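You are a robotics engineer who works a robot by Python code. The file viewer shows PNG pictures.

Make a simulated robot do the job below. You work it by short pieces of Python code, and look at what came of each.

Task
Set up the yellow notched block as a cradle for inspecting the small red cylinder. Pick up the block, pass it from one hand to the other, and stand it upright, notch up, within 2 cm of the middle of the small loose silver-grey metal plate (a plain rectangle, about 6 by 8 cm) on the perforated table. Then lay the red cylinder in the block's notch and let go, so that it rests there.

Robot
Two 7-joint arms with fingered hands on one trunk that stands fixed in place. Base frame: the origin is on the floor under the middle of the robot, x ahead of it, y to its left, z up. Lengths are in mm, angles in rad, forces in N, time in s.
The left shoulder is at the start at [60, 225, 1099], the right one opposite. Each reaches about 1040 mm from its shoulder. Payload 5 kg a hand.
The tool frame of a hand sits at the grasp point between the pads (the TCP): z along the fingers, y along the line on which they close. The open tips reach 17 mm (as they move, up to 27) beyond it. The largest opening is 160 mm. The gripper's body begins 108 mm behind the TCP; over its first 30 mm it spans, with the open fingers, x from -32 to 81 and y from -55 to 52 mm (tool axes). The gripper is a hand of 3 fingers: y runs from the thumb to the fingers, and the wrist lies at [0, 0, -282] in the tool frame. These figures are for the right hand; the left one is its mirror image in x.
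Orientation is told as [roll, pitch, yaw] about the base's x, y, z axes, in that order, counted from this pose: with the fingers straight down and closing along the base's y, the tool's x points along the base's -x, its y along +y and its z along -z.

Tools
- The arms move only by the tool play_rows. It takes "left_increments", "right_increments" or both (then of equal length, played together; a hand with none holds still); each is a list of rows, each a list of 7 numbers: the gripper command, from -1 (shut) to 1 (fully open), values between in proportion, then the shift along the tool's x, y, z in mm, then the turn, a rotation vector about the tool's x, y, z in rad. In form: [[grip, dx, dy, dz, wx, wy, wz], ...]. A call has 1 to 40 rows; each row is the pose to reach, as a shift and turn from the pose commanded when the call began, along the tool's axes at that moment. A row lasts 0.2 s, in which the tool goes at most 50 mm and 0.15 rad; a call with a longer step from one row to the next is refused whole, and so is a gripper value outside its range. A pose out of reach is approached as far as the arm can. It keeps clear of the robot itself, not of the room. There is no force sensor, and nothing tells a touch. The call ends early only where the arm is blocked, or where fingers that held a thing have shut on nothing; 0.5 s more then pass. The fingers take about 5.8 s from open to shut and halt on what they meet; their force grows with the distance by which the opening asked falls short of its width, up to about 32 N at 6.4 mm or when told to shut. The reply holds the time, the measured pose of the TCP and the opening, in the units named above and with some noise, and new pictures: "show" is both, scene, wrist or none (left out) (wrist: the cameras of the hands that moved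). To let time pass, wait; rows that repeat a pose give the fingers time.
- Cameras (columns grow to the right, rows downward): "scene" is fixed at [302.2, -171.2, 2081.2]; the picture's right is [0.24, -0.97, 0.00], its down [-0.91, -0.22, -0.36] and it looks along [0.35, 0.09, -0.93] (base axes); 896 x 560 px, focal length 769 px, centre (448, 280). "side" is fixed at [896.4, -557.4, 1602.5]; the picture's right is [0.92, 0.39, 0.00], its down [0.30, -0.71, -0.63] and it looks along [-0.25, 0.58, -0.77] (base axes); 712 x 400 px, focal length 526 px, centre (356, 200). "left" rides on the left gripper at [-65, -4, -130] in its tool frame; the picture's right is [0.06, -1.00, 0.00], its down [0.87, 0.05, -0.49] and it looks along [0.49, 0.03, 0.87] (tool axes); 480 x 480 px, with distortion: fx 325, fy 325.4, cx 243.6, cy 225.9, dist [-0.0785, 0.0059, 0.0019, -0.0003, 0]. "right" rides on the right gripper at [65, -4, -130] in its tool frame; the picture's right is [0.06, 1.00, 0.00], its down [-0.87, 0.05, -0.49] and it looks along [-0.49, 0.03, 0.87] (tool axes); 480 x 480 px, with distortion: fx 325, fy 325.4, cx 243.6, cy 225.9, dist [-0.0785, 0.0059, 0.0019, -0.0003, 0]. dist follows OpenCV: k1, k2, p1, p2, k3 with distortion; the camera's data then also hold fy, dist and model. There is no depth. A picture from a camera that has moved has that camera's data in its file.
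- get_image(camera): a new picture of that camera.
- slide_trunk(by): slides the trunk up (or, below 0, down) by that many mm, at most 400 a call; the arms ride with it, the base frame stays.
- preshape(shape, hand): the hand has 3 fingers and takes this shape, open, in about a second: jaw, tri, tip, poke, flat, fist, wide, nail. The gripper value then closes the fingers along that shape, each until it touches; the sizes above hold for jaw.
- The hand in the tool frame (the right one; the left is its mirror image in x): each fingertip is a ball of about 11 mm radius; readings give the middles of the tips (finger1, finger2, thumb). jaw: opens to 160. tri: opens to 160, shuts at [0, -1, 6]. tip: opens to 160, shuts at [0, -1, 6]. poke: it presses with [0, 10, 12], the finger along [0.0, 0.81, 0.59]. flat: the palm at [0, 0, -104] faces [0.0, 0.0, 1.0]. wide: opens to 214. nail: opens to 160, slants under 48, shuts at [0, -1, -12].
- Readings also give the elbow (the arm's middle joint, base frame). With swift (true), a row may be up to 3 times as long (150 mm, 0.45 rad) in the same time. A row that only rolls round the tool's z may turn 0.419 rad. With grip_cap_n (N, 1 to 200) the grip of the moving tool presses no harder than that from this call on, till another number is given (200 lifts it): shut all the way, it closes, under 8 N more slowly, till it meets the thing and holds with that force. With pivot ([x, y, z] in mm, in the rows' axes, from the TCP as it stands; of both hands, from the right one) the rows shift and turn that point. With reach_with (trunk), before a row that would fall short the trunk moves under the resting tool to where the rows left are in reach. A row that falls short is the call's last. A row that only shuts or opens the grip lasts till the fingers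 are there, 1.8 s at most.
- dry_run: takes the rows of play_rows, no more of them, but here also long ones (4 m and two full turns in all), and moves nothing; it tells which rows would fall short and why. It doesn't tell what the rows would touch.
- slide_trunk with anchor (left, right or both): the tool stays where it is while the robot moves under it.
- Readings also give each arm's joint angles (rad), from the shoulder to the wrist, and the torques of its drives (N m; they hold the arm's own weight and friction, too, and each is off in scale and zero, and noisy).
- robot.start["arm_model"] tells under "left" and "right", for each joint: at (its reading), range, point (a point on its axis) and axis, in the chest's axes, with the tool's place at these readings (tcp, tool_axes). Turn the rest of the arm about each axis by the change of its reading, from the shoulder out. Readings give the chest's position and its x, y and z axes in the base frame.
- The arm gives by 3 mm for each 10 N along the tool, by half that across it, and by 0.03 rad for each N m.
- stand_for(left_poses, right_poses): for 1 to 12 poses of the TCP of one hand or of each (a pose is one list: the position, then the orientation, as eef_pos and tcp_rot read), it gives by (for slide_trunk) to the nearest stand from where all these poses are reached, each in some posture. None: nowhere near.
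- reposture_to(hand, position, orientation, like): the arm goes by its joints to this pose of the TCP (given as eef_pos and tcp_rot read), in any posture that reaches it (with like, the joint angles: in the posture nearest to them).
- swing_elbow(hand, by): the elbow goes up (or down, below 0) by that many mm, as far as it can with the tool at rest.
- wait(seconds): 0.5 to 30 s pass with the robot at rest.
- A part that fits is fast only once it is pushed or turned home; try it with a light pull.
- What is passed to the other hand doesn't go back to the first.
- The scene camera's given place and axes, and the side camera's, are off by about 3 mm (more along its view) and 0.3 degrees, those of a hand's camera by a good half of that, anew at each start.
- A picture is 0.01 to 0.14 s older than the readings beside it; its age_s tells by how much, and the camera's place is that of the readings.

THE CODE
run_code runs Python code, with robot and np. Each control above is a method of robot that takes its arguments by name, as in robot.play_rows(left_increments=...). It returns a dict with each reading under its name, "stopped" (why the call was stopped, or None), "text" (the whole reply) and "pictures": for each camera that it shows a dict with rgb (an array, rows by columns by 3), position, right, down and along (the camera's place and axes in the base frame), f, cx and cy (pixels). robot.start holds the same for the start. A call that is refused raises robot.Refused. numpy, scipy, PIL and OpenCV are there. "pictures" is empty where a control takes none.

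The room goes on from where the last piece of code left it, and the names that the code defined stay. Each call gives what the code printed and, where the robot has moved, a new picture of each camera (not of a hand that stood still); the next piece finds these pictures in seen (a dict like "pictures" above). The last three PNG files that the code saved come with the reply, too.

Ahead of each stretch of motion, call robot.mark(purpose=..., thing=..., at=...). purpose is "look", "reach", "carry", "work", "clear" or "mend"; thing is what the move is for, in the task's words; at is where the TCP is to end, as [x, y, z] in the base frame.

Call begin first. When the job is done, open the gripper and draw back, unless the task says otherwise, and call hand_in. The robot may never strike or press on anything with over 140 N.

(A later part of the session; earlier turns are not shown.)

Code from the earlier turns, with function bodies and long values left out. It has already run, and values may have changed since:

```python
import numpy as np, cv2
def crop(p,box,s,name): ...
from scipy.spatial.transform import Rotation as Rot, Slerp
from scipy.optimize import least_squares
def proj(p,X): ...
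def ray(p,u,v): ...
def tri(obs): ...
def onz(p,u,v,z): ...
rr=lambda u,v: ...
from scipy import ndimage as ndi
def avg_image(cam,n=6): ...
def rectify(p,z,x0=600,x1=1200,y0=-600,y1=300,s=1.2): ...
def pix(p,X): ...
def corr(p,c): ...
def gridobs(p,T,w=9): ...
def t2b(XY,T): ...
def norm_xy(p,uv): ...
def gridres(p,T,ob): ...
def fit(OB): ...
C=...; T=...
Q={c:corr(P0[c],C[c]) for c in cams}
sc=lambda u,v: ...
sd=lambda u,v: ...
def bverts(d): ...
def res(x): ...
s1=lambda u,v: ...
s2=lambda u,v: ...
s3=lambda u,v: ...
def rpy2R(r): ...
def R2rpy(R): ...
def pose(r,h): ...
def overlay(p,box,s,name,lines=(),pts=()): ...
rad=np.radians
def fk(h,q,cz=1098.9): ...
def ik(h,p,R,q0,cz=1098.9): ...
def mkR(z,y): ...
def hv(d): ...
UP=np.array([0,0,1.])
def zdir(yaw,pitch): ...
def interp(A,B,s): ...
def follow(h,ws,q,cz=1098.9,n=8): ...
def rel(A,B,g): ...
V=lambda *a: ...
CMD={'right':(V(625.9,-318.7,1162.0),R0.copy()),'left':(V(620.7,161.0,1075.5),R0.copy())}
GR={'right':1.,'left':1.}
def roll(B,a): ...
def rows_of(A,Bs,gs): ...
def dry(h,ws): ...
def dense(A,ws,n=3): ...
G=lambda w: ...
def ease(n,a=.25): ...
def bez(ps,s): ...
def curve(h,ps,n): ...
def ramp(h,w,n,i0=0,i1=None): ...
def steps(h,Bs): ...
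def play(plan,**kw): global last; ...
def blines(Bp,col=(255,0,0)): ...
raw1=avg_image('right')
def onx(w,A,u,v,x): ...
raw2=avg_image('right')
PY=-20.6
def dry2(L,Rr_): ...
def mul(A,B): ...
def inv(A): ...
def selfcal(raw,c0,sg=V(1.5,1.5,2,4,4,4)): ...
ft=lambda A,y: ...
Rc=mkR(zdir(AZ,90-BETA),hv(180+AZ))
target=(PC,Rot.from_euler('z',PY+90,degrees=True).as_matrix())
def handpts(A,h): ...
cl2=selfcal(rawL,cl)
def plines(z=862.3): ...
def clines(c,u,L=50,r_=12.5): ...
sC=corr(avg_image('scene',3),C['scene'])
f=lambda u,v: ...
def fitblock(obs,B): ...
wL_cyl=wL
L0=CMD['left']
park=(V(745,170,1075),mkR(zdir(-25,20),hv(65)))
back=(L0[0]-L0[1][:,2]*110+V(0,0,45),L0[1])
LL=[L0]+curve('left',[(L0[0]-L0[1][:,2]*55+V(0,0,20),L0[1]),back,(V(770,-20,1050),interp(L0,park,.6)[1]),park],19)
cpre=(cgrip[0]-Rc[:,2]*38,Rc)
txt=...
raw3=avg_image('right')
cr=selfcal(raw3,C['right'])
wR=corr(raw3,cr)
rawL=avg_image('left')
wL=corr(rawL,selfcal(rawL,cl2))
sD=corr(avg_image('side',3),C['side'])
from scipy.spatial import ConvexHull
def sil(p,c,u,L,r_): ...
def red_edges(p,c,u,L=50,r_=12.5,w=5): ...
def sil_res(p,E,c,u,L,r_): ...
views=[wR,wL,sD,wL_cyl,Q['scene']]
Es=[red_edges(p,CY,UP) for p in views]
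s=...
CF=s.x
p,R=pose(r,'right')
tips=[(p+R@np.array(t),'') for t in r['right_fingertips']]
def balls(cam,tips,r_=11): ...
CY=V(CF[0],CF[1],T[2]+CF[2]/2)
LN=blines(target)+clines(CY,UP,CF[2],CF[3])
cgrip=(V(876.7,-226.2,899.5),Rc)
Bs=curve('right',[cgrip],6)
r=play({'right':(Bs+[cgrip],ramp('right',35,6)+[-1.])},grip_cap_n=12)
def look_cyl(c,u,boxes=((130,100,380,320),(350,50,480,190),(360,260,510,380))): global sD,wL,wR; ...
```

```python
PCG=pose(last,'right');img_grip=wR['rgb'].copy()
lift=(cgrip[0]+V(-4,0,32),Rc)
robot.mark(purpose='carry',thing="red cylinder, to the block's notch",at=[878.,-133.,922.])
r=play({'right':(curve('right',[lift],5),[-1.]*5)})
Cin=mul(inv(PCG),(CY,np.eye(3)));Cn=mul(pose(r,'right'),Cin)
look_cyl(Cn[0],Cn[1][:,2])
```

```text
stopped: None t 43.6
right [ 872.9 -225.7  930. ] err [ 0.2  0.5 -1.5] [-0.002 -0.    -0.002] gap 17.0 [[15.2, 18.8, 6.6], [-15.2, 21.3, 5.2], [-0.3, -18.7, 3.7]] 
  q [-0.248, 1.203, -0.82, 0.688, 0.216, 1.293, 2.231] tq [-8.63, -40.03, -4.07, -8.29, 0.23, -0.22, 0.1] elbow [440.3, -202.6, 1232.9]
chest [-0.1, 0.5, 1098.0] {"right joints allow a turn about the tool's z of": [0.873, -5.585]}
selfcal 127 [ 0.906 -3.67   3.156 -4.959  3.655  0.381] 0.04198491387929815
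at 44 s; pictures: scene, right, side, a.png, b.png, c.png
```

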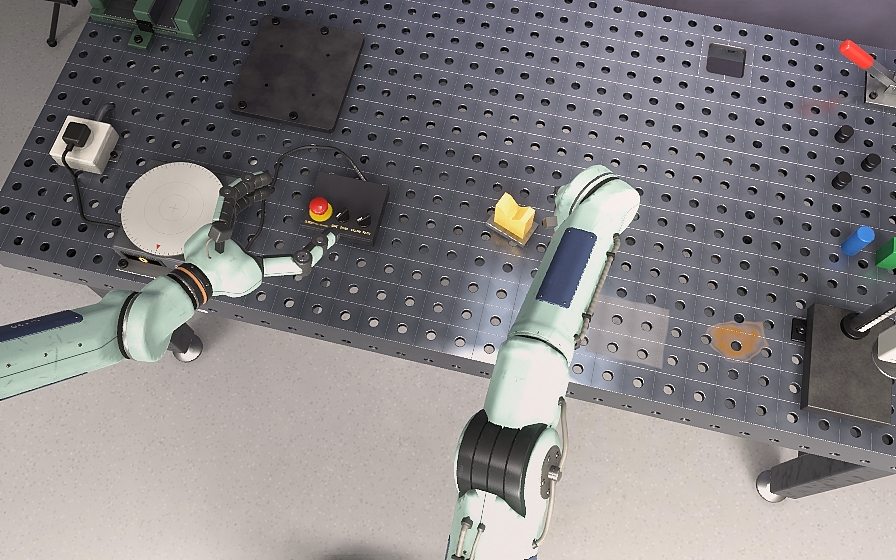

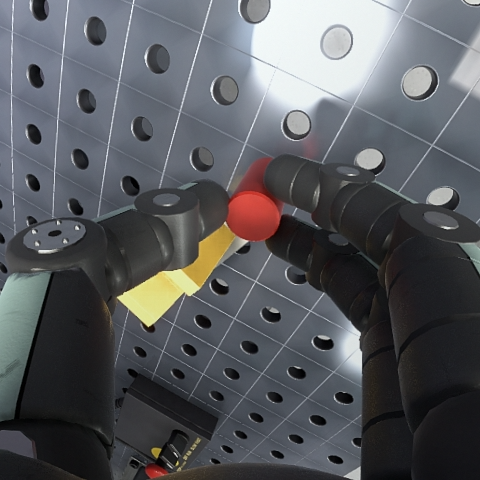

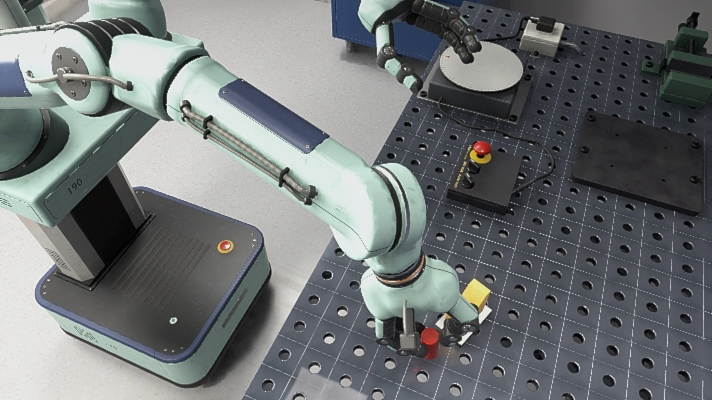

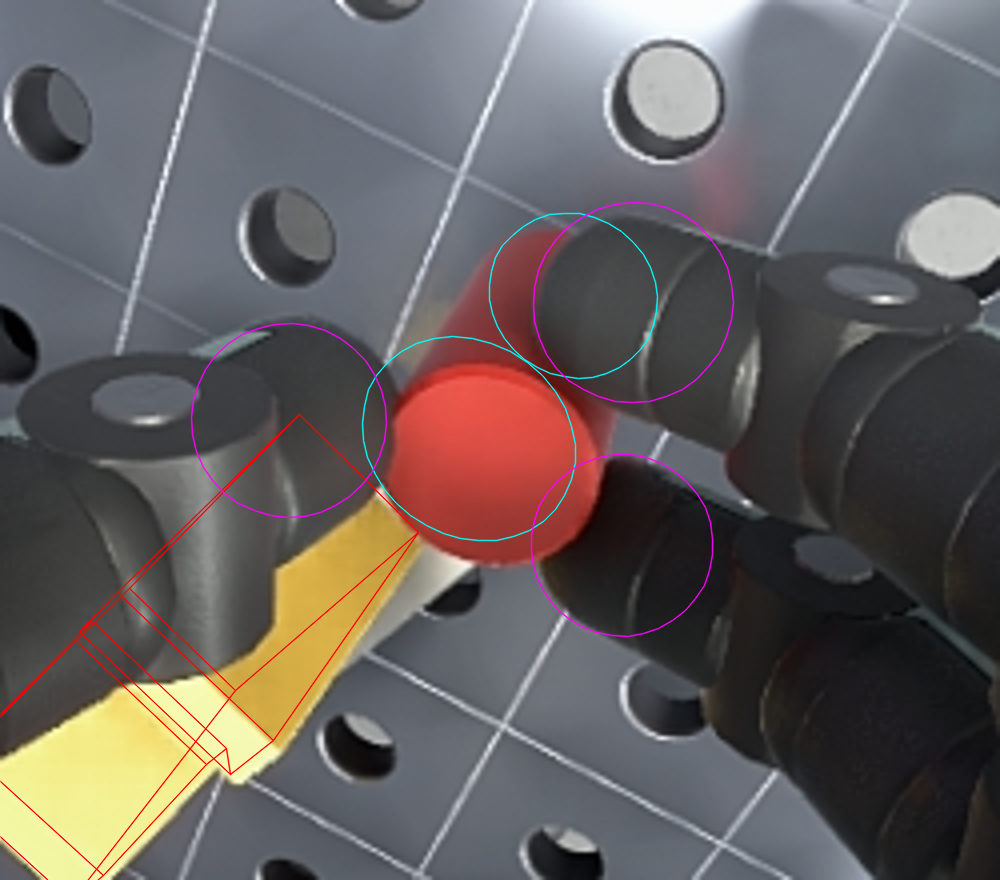

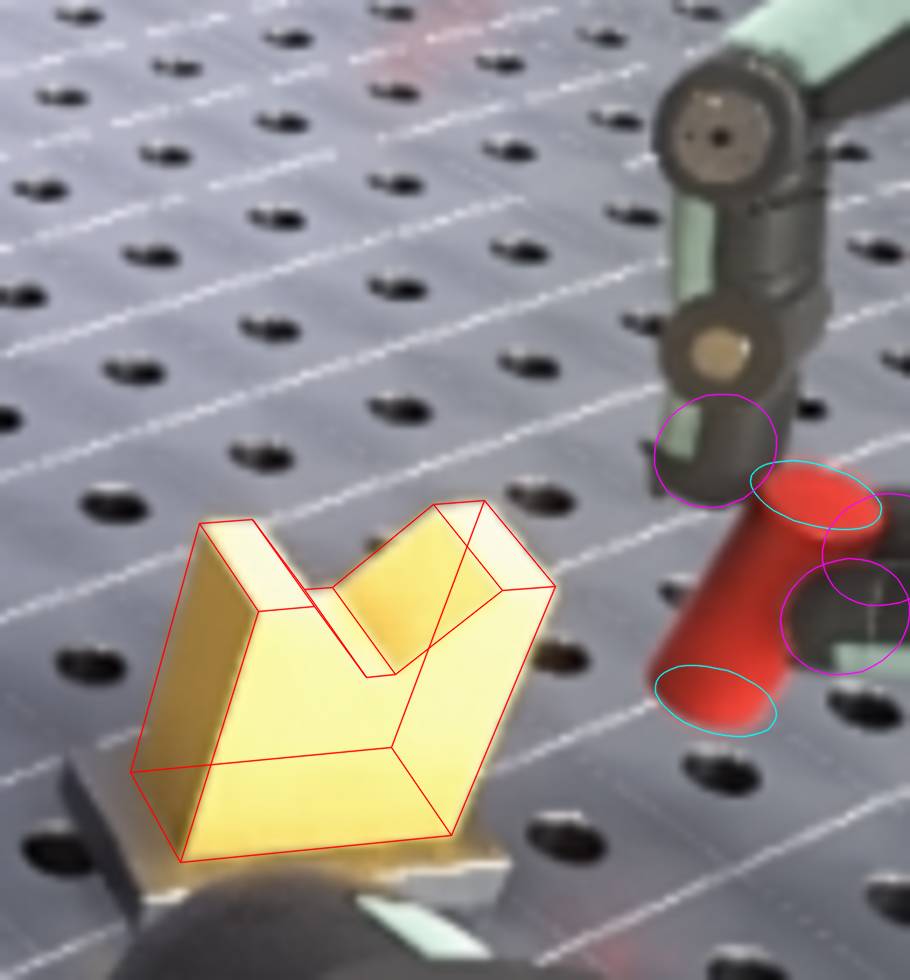

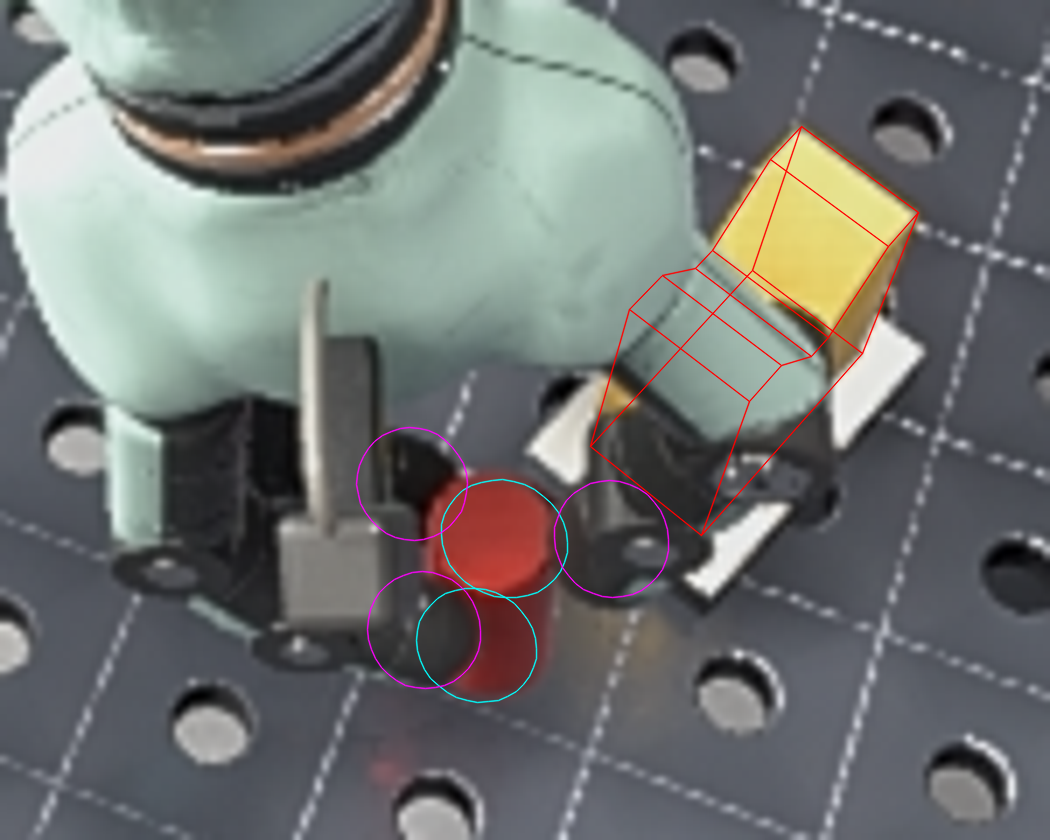

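```python
def fitcyl(views,c,u,tips,rm=13.5):
    for it in range(3):
        Es=[]
        for cam in views:
            E=red_edges(cam,c,u,49.7,12.2,w=5 if it==0 else 4)
            for l,_ in balls(cam,tips,rm):
                if len(E)==0: break
                eq=ConvexHull(pix(cam,l)).equations;E=E[(E@eq[:,:2].T+eq[:,2]).max(1)>0]
            Es.append(E)
        e1=np.cross(u,[.3,.5,.8]);e1/=np.linalg.norm(e1);e2=np.cross(u,e1)
        U=lambda x:(u+x[3]*e1+x[4]*e2)/np.linalg.norm(u+x[3]*e1+x[4]*e2)
        s=least_squares(lambda x:np.concatenate([sil_res(p,E,c+x[:3],U(x),49.7,12.2) for p,E in zip(views,Es) if len(E)]),np.zeros(5),loss='cauchy',f_scale=.5,x_scale=[1,1,1,.03,.03])
        c,u=c+s.x[:3],U(s.x)
    print('cyl',c,u,[len(E) for E in Es],np.median(abs(s.fun)));return c,u
raw=avg_image('right');wR=corr(raw,selfcal(raw,cr))
p,R=pose(last,'right');tips=[(p+R@np.array(t),'') for t in last['right_fingertips']]
c,u=fitcyl([wR,wL,sD],Cn[0],-UP+.07*hv(18),tips)
A=CMD['right'];cin=A[1].T@(c-A[0]);uin=A[1].T@u;print(cin,uin,np.degrees(np.arcsin(uin[:2])),'held end',cin-25*uin)
for X,_ in tips: print('s',(X-c)@u+25,'rad',np.linalg.norm(np.cross(X-c,u)))
LN=blines(target)+clines(c,u,50,12.3)
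for cam,b,s_,n in zip((wR,wL,sD),((130,100,380,320),(350,50,480,190),(360,260,510,380)),(4,7,7),'abc'): overlay(cam,b,s_,n+'.png',LN)
def place_pose(cin,uin,back,dz):
    Rp=mkR(hv(PY),UP)@mkR(uin,V(0,1,0)).T
    return target[0]+V(0,0,59.2+dz)-hv(PY)*back-Rp@cin,Rp
pp=place_pose(cin,uin,22,22)
L0=CMD['right'];print(np.degrees(Rot.from_matrix(L0[1].T@pp[1]).as_rotvec()))
def orient(az,pit,ro): return mkR(zdir(az,pit),UP)@Rot.from_rotvec([0,0,rad(ro)]).as_matrix()
print(orient(-8,45,90)[:,1],Rot.from_matrix(orient(18,72,180).T@Rc).magnitude())
cps=[(V(868,-226,1000),orient(-2,58,125)),(V(840,-160,1010),orient(-22,34,55)),pp]
RR=curve('right',cps,32);print(steps('right',RR),dry('right',RR+[place_pose(cin,uin,4,0)]))
follow('right',[(str(i),RR[i]) for i in range(3,32,4)],last['right_joint angles'],n=4)
def boxd(X): q=abs(target[1].T@(X-target[0])-V(0,0,31))-V(30,15,31);return np.linalg.norm(np.maximum(q,0))
hp=[(cin+uin*20,15),(cin,13),(V(0,-19,6),13),(V(15,20,6),12),(V(-15,20,6),12),(V(0,-30,-20),15),(V(0,-57,-50),18),(V(15,52,-52),18),(V(-15,52,-52),18)]
print([int(min(boxd(B[0]+B[1]@a)-b for a,b in hp)) for B in RR])
```

```text
selfcal 69 [-0.116 -2.761  1.657 -2.363  1.621 -2.2  ] 0.0419312232497769
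cyl [ 871.269 -226.349  906.813] [ 0.106  0.022 -0.994] [37, 57, 43] 0.12088978872407097
[-0.301  8.967 23.044] [0.012 0.204 0.979] [ 0.668 11.791] held end [-0.593  3.859 -1.427]
s 12.581533466498923 rad 19.91313090436712
s 11.433696606626802 rad 21.697505252217184
s 1.939820621365584 rad 23.311410979224412
[ -39.682   74.667 -128.91 ]
[-0.139 -0.99   0.   ] 3.5936997123758216e-16
(np.float64(7.429988576680987), 0.12790322588827246) every row is in reach
3 [-0.25  1.14 -0.69  0.76  0.08  1.19  2.23] err 0.0 minq6 1.19 elbow [ 432. -208. 1255.] wrist [ 782. -246. 1206.]
7 [-0.31  1.03 -0.58  0.94 -0.1   0.98  2.18] err 0.0 minq6 0.98 elbow [ 411. -201. 1297.] wrist [ 758. -216. 1220.]
11 [-0.41  0.95 -0.52  1.15 -0.41  0.75  2.21] err 0.0 minq6 0.75 elbow [ 386. -183. 1333.] wrist [ 723. -165. 1221.]
15 [-0.52  0.94 -0.53  1.32 -0.87  0.59  2.38] err 0.0 minq6 0.59 elbow [ 368. -152. 1349.] wrist [ 686. -109. 1197.]
19 [-0.62  0.99 -0.56  1.46 -1.51  0.59  2.65] err 0.0 minq6 0.57 elbow [ 360. -115. 1346.] wrist [ 651.  -61. 1148.]
23 [-0.64  1.07 -0.52  1.55 -2.09  0.79  2.71] err 0.0 minq6 0.63 elbow [ 368.  -88. 1321.] wrist [ 621.  -32. 1078.]
27 [-0.62  1.16 -0.49  1.58 -2.4   0.99  2.57] err 0.0 minq6 0.84 elbow [ 383.  -75. 1289.] wrist [ 607.  -25. 1018.]
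31 [-0.58  1.19 -0.45  1.58 -2.51  1.08  2.47] err 0.0 minq6 1.02 elbow [ 392.  -81. 1277.] wrist [604. -26. 997.]
[34, 34, 34, 35, 36, 37, 39, 41, 42, 44, 44, 44, 43, 42, 41, 40, 39, 37, 35, 33, 31, 28, 25, 22, 20, 16, 13, 10, 7, 5, 4, 4]
at 44 s; pictures: scene, side, a.png, b.png, c.png
```

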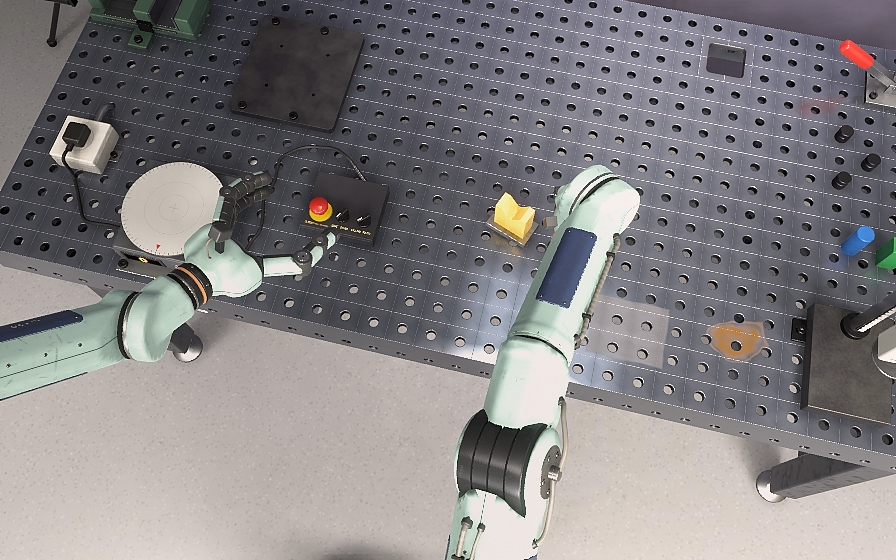

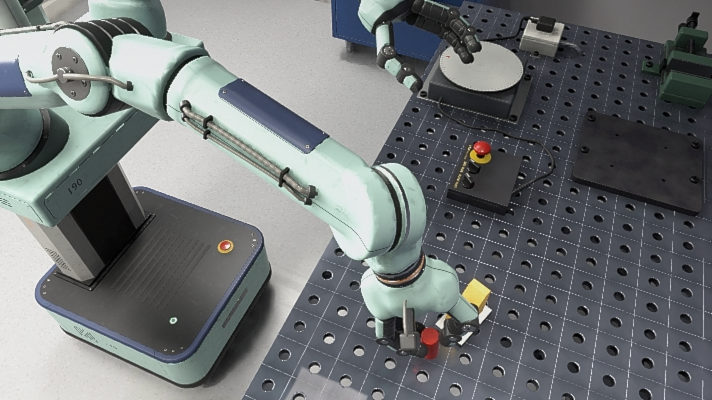

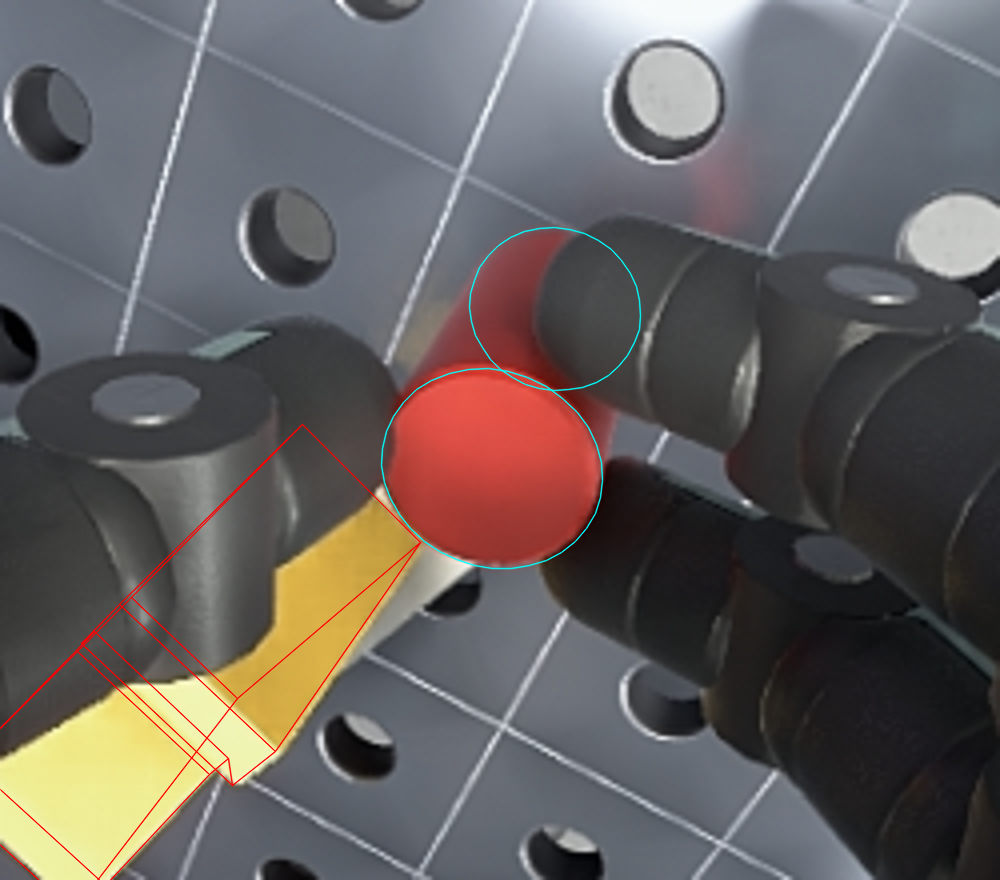

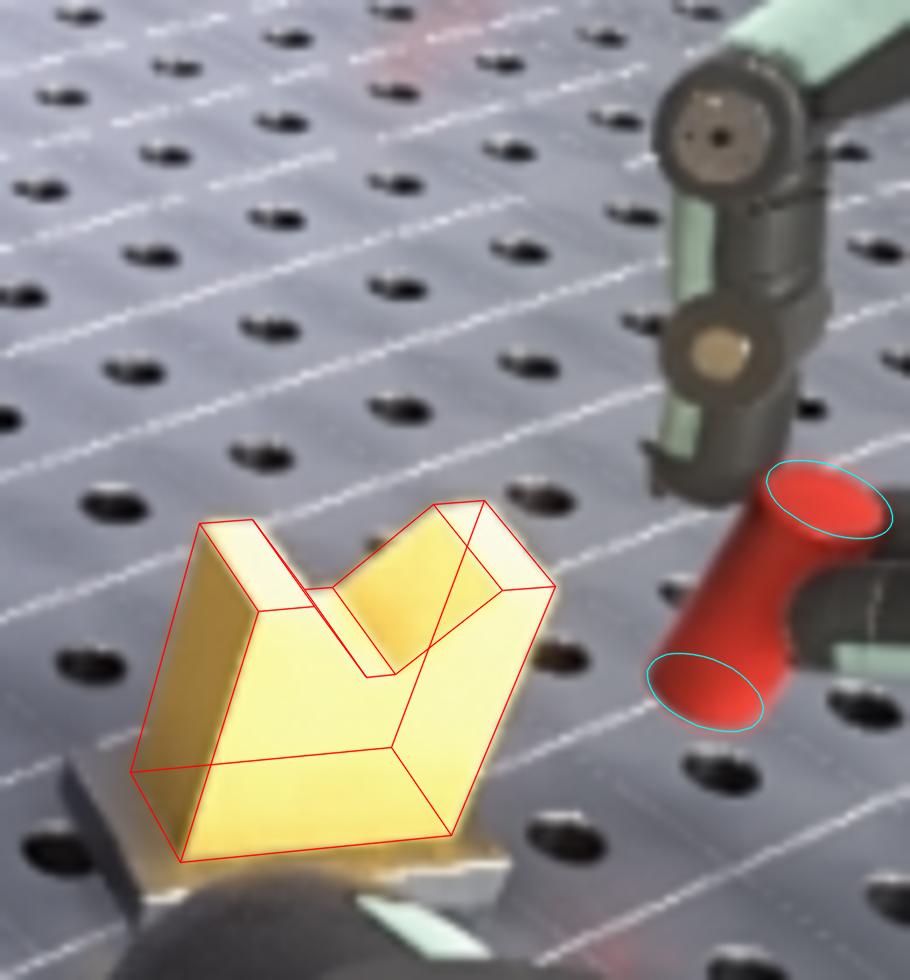

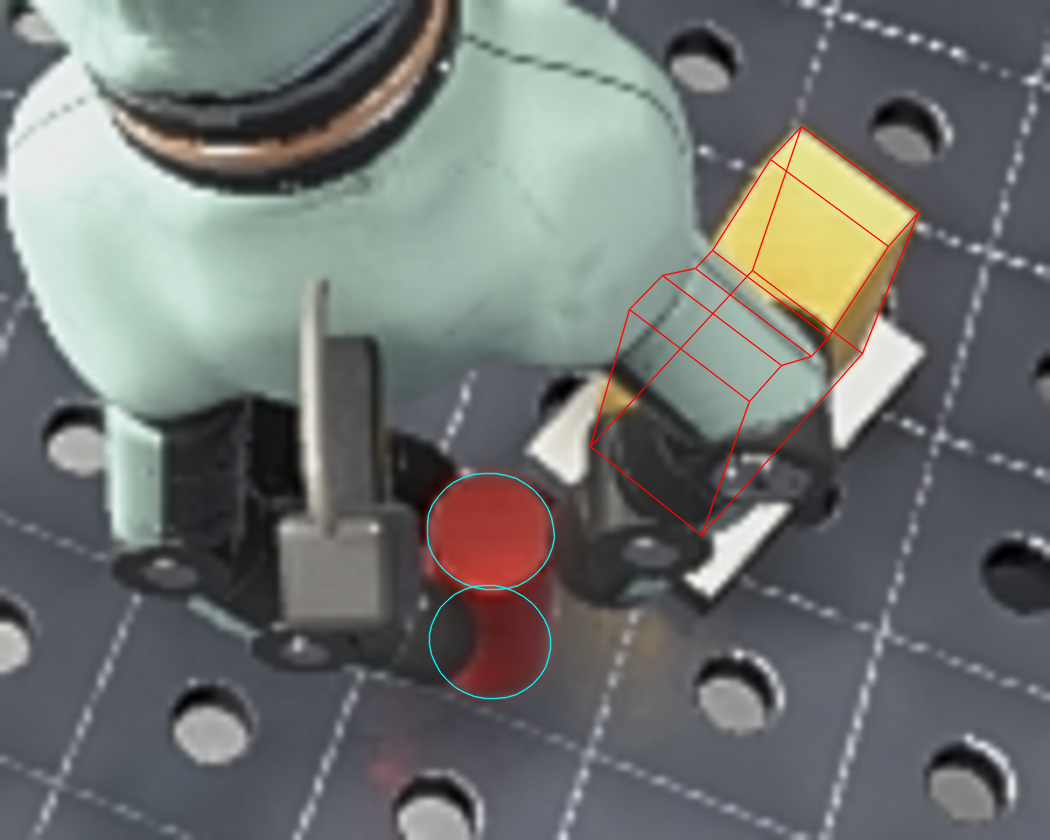

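```python
Xk,e=tri([(wR,52,234),(sD,360+757/7,260+481/7)]);kn=A[1].T@(Xk-A[0]);print('knuckle face',kn,e)
print('other face',onx(wL,A,350+720/7-.5,50+137/7-.5,-kn[0]), onx(wL,A,350+653/7-.5,50+137/7-.5,-kn[0]))
def place_pose(cin,uin,back,dz,tilt=3):
    Rp=mkR(zdir(PY,tilt),UP)@mkR(uin,V(0,1,0)).T
    return target[0]+V(0,0,59.2+dz+(15+back)*np.tan(rad(tilt)))-hv(PY)*back-Rp@cin,Rp
F_=place_pose(cin,uin,5,0);print('knuckle z',(F_[0]+F_[1]@(kn*[0,1,1]))[2]-T[2])
pp=place_pose(cin,uin,18,28)
cps=[(V(868,-226,1005),orient(-2,58,125)),(V(850,-150,1020),orient(-22,35,55)),pp]
RR=curve('right',cps,32);txt=dry('right',RR+[F_]);print(steps('right',RR),txt)
print([int(min(boxd(B[0]+B[1]@a)-b for a,b in hp)) for B in RR])
if txt.startswith('every'):
    r=play({'right':(RR,[-1.]*32)})
```

```text
knuckle face [ 17.412 -54.449 -51.605] [array([0. , 0.2]), array([0., 0.])]
other face [-17.412 -54.946 -50.326] [-17.412 -64.451 -43.426]
knuckle z 29.893992993019197
(np.float64(7.073110647743629), 0.12681157946461735) every row is in reach
[34, 34, 34, 35, 36, 37, 39, 42, 44, 43, 43, 42, 42, 42, 41, 41, 40, 39, 38, 37, 36, 34, 32, 30, 27, 23, 20, 17, 14, 12, 11, 10]
stopped: None t 50.2
right [ 865.2 -125.7  949.2] err [0.54  1.585 0.759] [-0.    -0.001 -0.   ] gap 16.2 [[15.4, 17.1, 6.0], [-15.0, 19.2, 6.4], [-0.3, -18.7, 3.7]] 
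  q [-1.031, 1.843, -1.513, 1.567, -0.182, -0.155, 1.765] tq [-6.73, -33.16, -14.9, -0.74, 0.46, 0.41, 0.13] elbow [292.3, 103.0, 1103.8]
chest [-0.1, 0.7, 1098.0] {"right joints allow a turn about the tool's z of": [3.142, -5.76]}
at 50 s; pictures: scene, right, side
```

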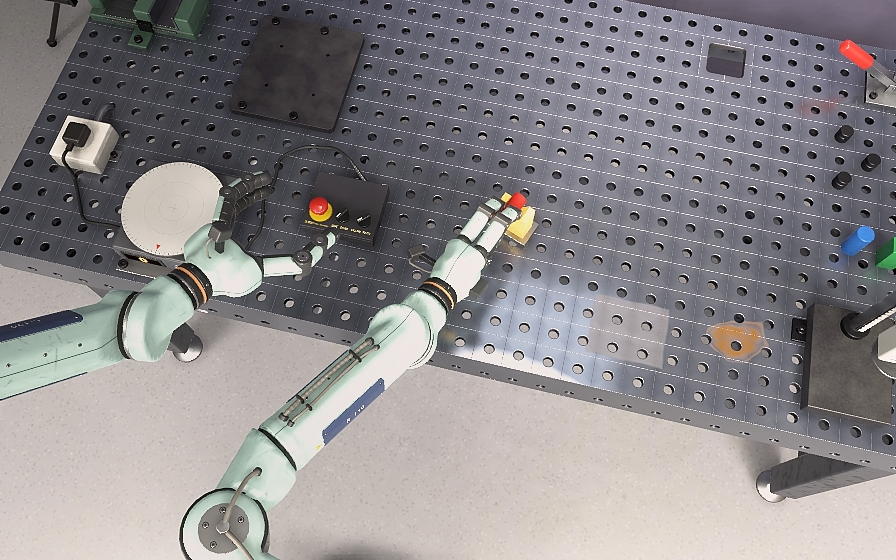

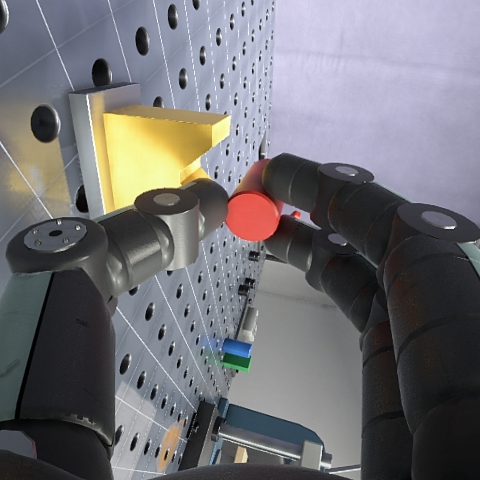

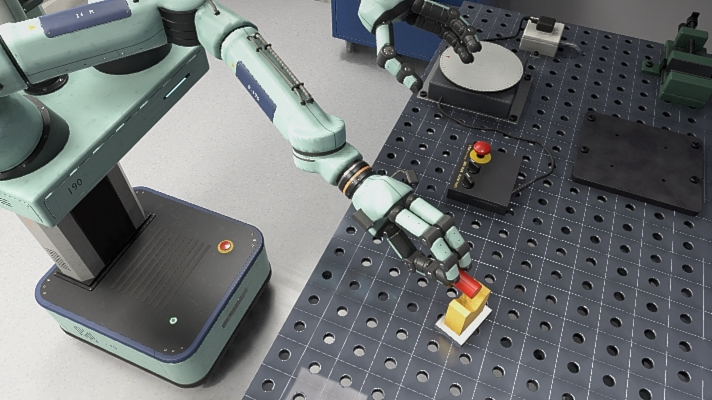

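```python
def grab():
    global wR,wL,sD,sC
    raw=avg_image('right');wR=corr(raw,selfcal(raw,cr));rawL=avg_image('left');wL=corr(rawL,selfcal(rawL,cl2));sD=corr(avg_image('side',3),C['side']);sC=corr(avg_image('scene',3),C['scene'])
grab()
A=CMD['right'];p,R=pose(last,'right');tips=[(p+R@np.array(t),'') for t in last['right_fingertips']]
c,u=fitcyl([wR,wL,sD,sC],A[0]+A[1]@cin,A[1]@uin,tips)
print('in hand',A[1].T@(c-A[0]),np.degrees(np.arcsin((A[1].T@u)[:2])))
loc=lambda X:target[1].T@(X-target[0])
print('cyl in block',loc(c),target[1].T@u);print([loc(X) for X,_ in tips])
LN=blines(target)+clines(c,u,50,12.3)
for cam,b,s_,n in zip((wR,wL,sD),((60,70,340,290),(320,50,460,190),(400,230,520,350)),(4,7,8),'abc'): overlay(cam,b,s_,n+'.png',LN+balls(cam,tips))
```

```text
selfcal 60 [ 0.497 -1.384  2.984 -5.407  2.596 -1.384] 0.07447528644753285
selfcal 127 [ 0.847 -3.641  3.227 -5.013  3.82   0.244] 0.059383229127557884
cyl [ 887.048 -138.561  951.439] [ 0.922 -0.384 -0.049] [33, 31, 53, 39] 0.11728056162328926
in hand [-2.4    9.262 23.363] [-1.315 11.991]
cyl in block [-2.102 17.64  89.139] [-0.035 -0.998 -0.049]
[array([ 17.575,  32.291, 101.869]), array([-12.828,  31.725, 103.89 ]), array([ 1.906, 43.791, 67.874])]
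at 50 s; pictures: a.png, b.png, c.png
```

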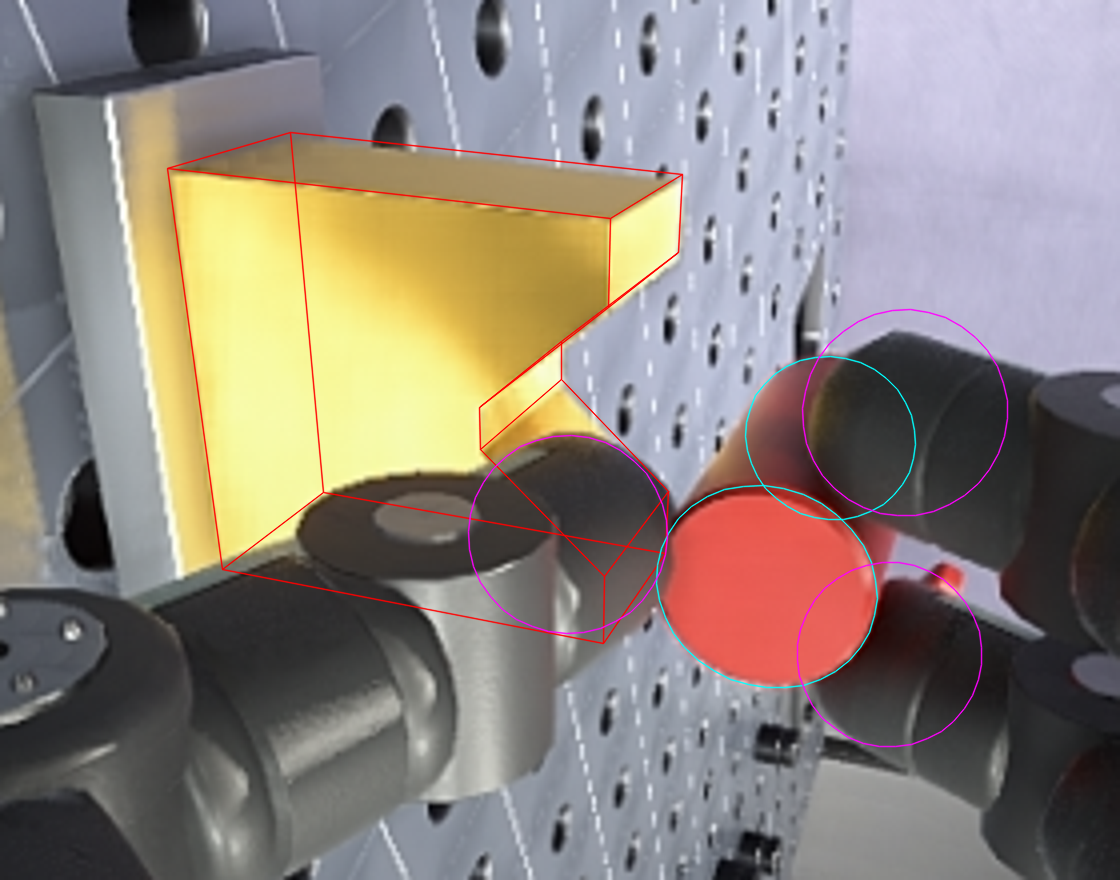

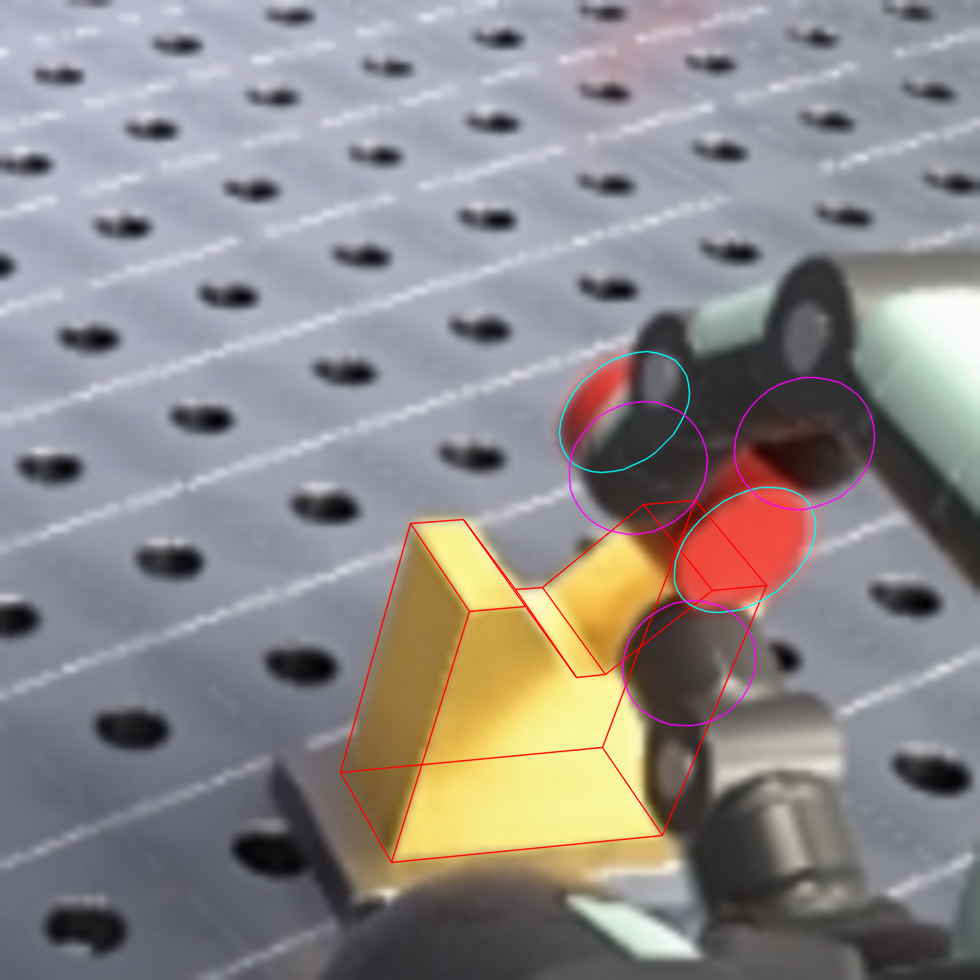

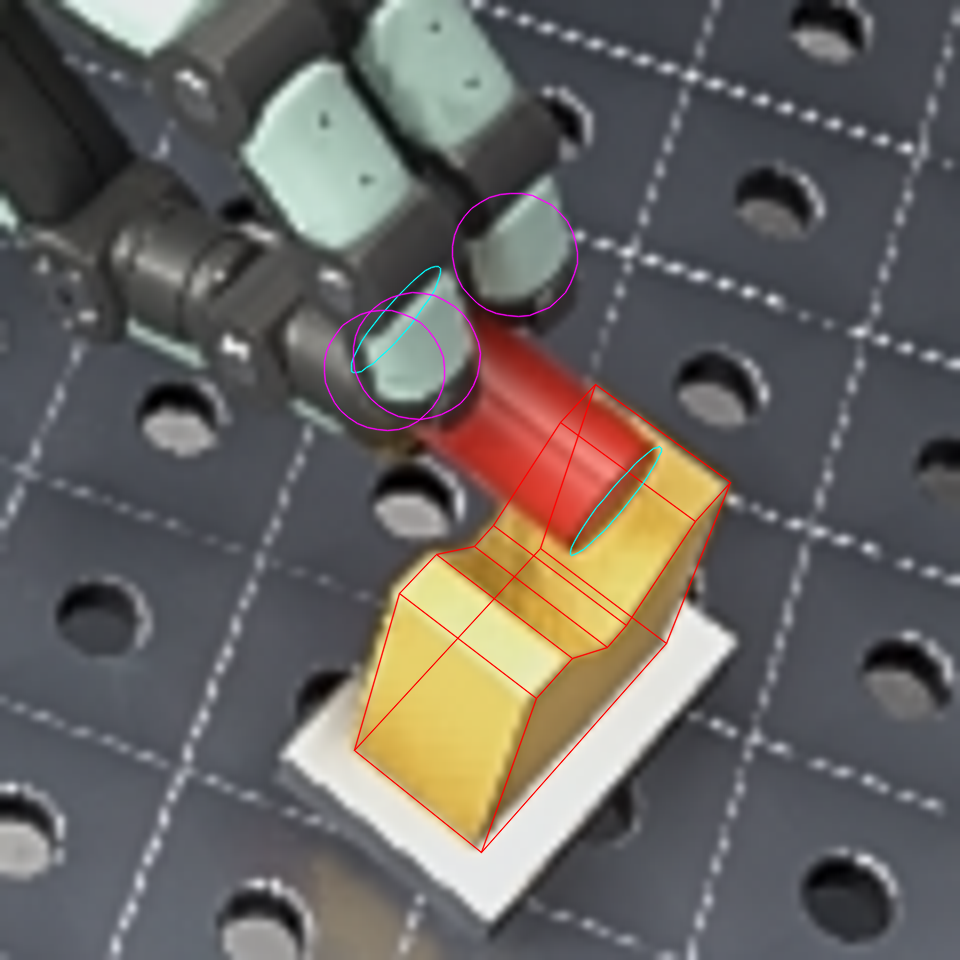

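```python
ut=zdir(PY,2.3);ax=np.cross(u,ut)
dR=Rot.from_rotvec(ut*rad(4)).as_matrix()@Rot.from_rotvec(ax/np.linalg.norm(ax)*np.arcsin(np.linalg.norm(ax))).as_matrix()
ct=target[0]+target[1]@V(0,4.8,60.6)
fin=(ct+dR@(A[0]-c),dR@A[1])
print([loc(fin[0]+fin[1]@np.array(t)) for t in last['right_fingertips']],'knuckle',(fin[0]+fin[1]@(kn*[0,1,1]))[2]-T[2])
mid=(fin[0]+V(0,0,16),fin[1])
RR=[bez([A,mid,fin],s) for s in (.05,.17,.33,.5,.66,.79,.89,.96,1)]
txt=dry('right',RR);print(txt)
if txt.startswith('every'):
    r=play({'right':(RR,[-1.]*9)})
    grab();p,R=pose(last,'right');tips=[(p+R@np.array(t),'') for t in last['right_fingertips']]
    c,u=fitcyl([wR,wL,sD,sC],ct,ut,tips);print('cyl in block',loc(c),target[1].T@u);print([loc(X) for X,_ in tips])
    LN=blines(target)+clines(c,u,50,12.3)
    for cam,b,s_,n in zip((wR,wL,sD),((100,70,380,290),(340,70,460,190),(400,250,520,360)),(4,8,8),'abc'): overlay(cam,b,s_,n+'.png',LN)
```

```text
[array([16.646, 20.049, 73.644]), array([-13.791,  18.527,  73.51 ]), array([ 3.083, 30.794, 38.516])] knuckle 29.41216318857596
every row is in reach
stopped: None t 52.2
right [ 879.1 -130.8  918.5] err [ 1.925 -0.448 -1.328] [ 0.002  0.    -0.005] gap 16.2 [[15.4, 17.1, 6.0], [-15.0, 19.2, 6.4], [-0.3, -18.7, 3.7]] 
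  q [-0.981, 1.922, -1.545, 1.538, -0.059, -0.232, 1.822] tq [-6.63, -34.09, -14.92, 0.58, 0.48, 0.18, 0.22] elbow [302.3, 97.5, 1067.7]
chest [-0.1, 0.7, 1098.0] {"right joints allow a turn about the tool's z of": [3.142, -5.411]}
selfcal 50 [ 0.463 -2.137  2.204 -5.688  3.448 -2.878] 0.08685424193373437
selfcal 131 [ 0.882 -3.576  3.111 -4.768  3.809  0.359] 0.049960239132690425
cyl [ 899.325 -141.925  923.051] [ 0.931 -0.363 -0.042] [21, 35, 49, 42] 0.29098768382806384
cyl in block [-0.931  4.965 60.751] [-0.012 -0.999 -0.042]
[array([16.825, 18.005, 72.336]), array([-13.619,  16.634,  72.142]), array([ 3.383, 28.845, 37.19 ])]
at 52 s; pictures: scene, right, side, a.png, b.png, c.png
```

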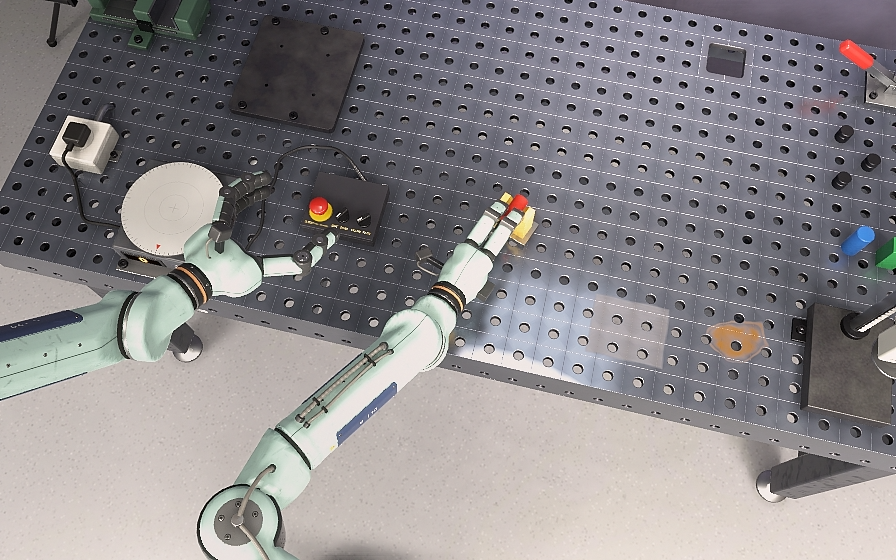

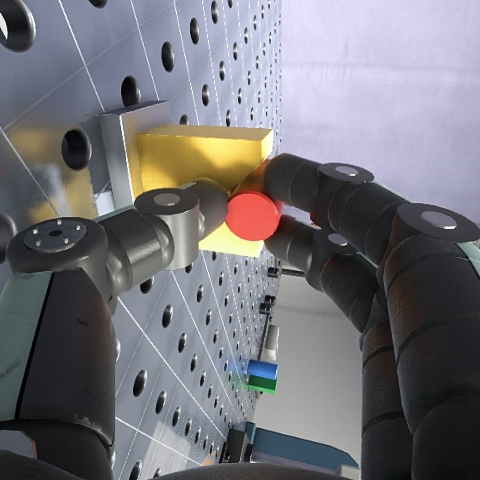

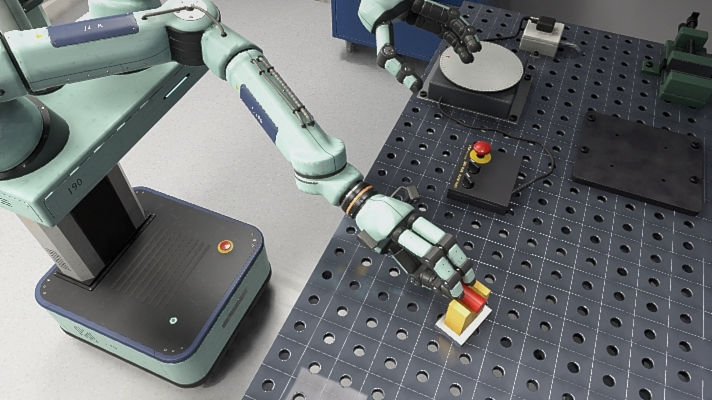

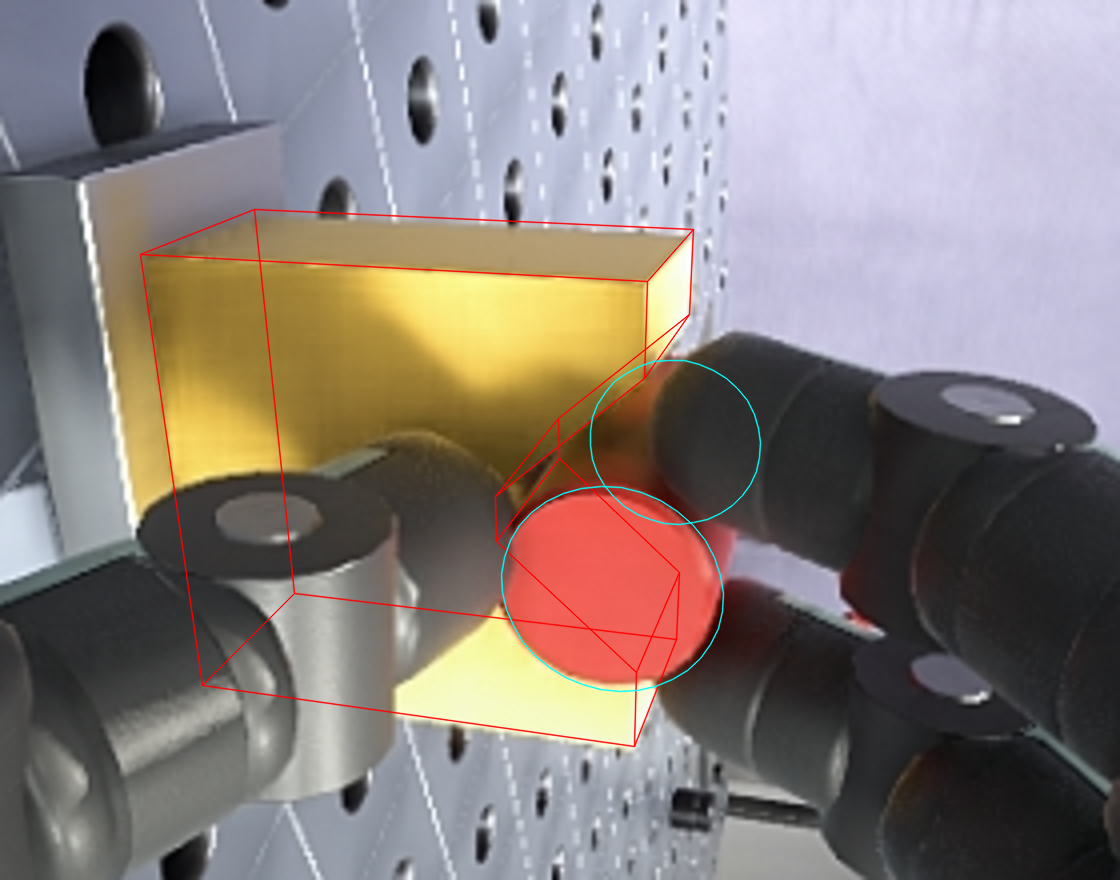

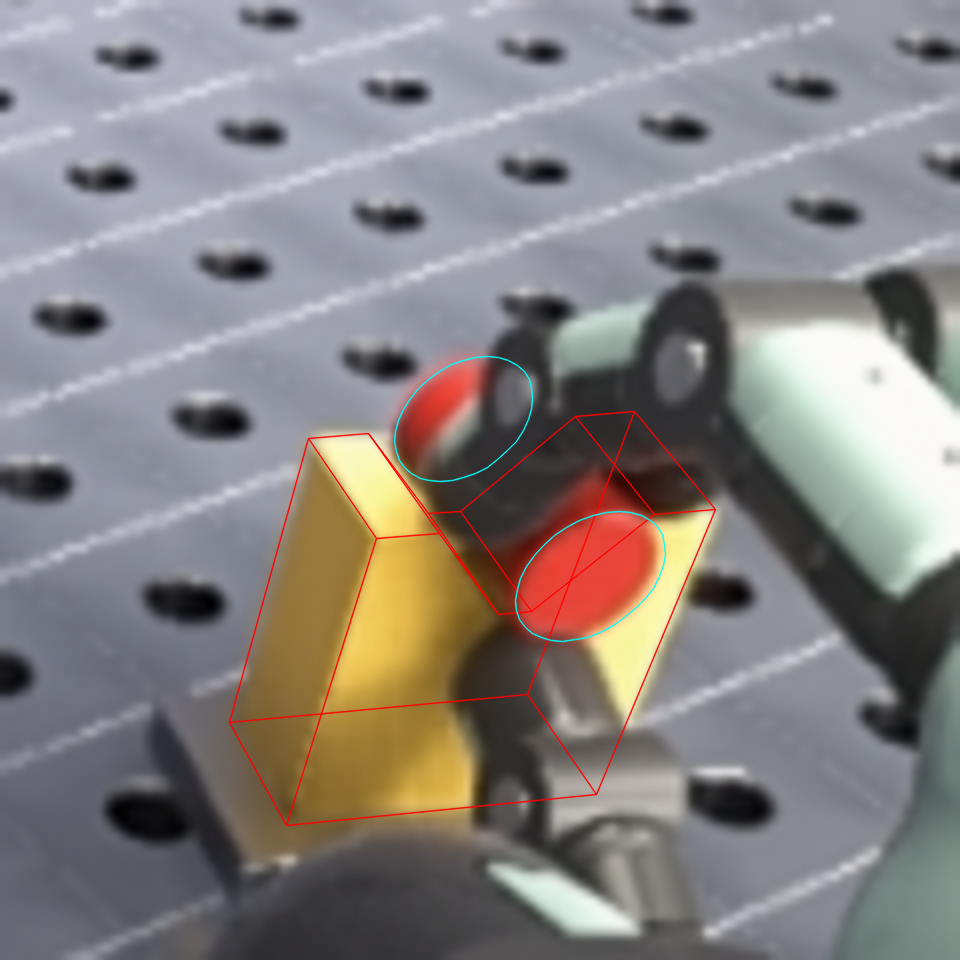

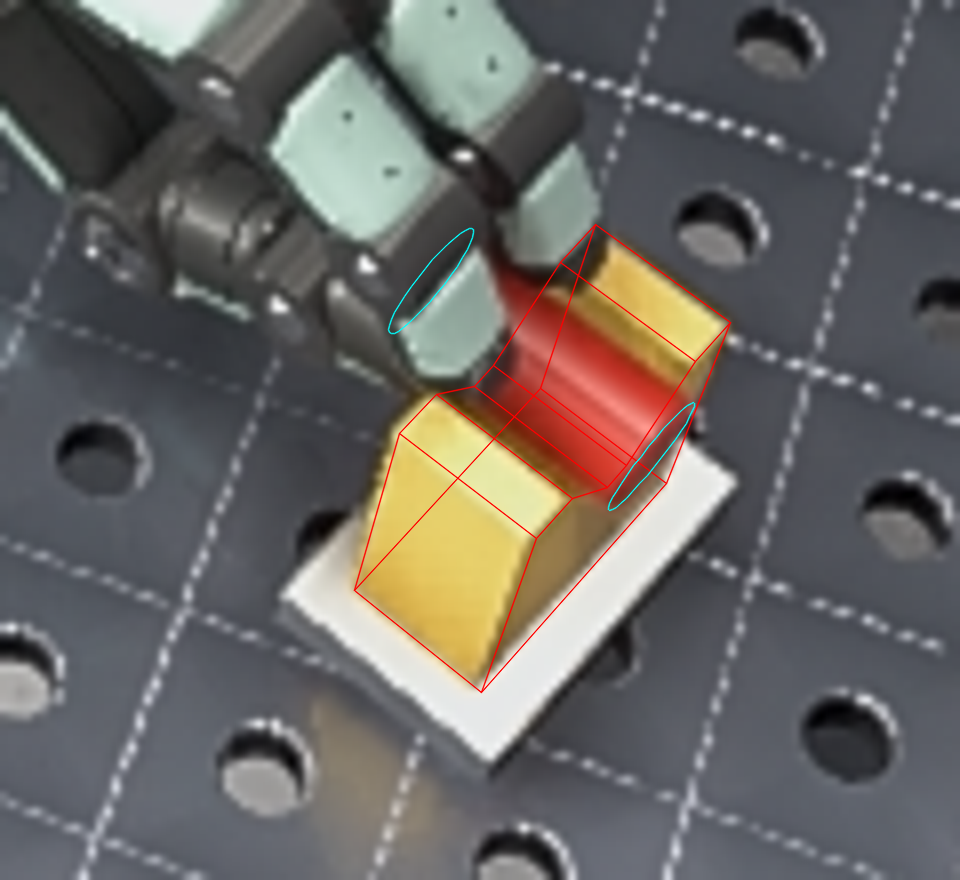

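```python
A=CMD['right'];bk=-hv(PY)
end=(V(800,-175,1050),Rot.from_euler('z',14,degrees=True).as_matrix()@A[1])
RR=curve('right',[(A[0]+bk*45+UP*2,A[1]),(A[0]+bk*75+UP*25,A[1]),(V(800,-125,1010),interp(A,end,.5)[1]),end],15)
print([loc(B[0]+B[1]@V(0,-30,5)).round() for B in RR[:9]])
txt=dry('right',RR);print(txt,steps('right',RR))
if txt.startswith('every'):
    robot.mark(purpose='clear',thing="red cylinder, resting in the block's notch",at=[float(x) for x in end[0]])
    r=play({'right':([A]*3+RR,[G(21),G(27),G(36)]+[G(36)]*7+list(np.linspace(G(41),G(76),8)))})
    grab()
    c,u=fitcyl([wL,sD,sC],target[0]+target[1]@V(0,5,59.2),hv(PY),[]);print('cyl in block',loc(c),target[1].T@u)
    LN=blines(target)+plines()+clines(c,u,50,12.3)
    for cam,b,s_,n in zip((sC,wL,sD),((470,175,560,260),(340,70,460,190),(400,250,520,360)),(10,8,8),'abc'): overlay(cam,b,s_,n+'.png',LN)
```

```text
[array([ 4., 34., 27.]), array([ 4., 41., 28.]), array([ 4., 50., 30.]), array([ 4., 63., 34.]), array([ 2., 74., 41.]), array([ 0., 84., 50.]), array([-4., 91., 61.]), array([-9., 96., 75.]), array([-15.,  99.,  90.])]
every row is in reach (np.float64(20.075474605050125), 0.038038879125847296)
stopped: None t 57.3
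right [ 799.7 -174.8 1050.5] err [-0.3  0.2  0.5] [-0.002 -0.     0.002] gap 74.8 [[15.1, 48.3, 5.5], [-14.6, 47.8, 7.5], [-0.2, -50.5, 4.4]] 
  q [-1.072, 1.669, -1.63, 2.005, -0.058, -0.958, 1.866] tq [-6.01, -27.93, -14.13, -1.29, 1.23, 0.32, 0.06] elbow [285.3, 101.6, 1179.9]
chest [0.3, 0.2, 1100.1] {"right joints allow a turn about the tool's z of": [4.887, -5.411]}
selfcal 85 [ 0.292 -1.373  1.633 -6.285  4.059 -3.999] 0.1310383734020286
selfcal 135 [ 0.937 -3.704  3.126 -4.901  3.866  0.356] 0.045128445812890355
cyl [ 900.289 -142.22   922.019] [ 0.928 -0.373 -0.025] [90, 90, 80] 0.30174184289461436
cyl in block [-0.868  3.958 59.719] [-0.023 -0.999 -0.025]
at 57 s; pictures: scene, right, side, a.png, b.png, c.png
```

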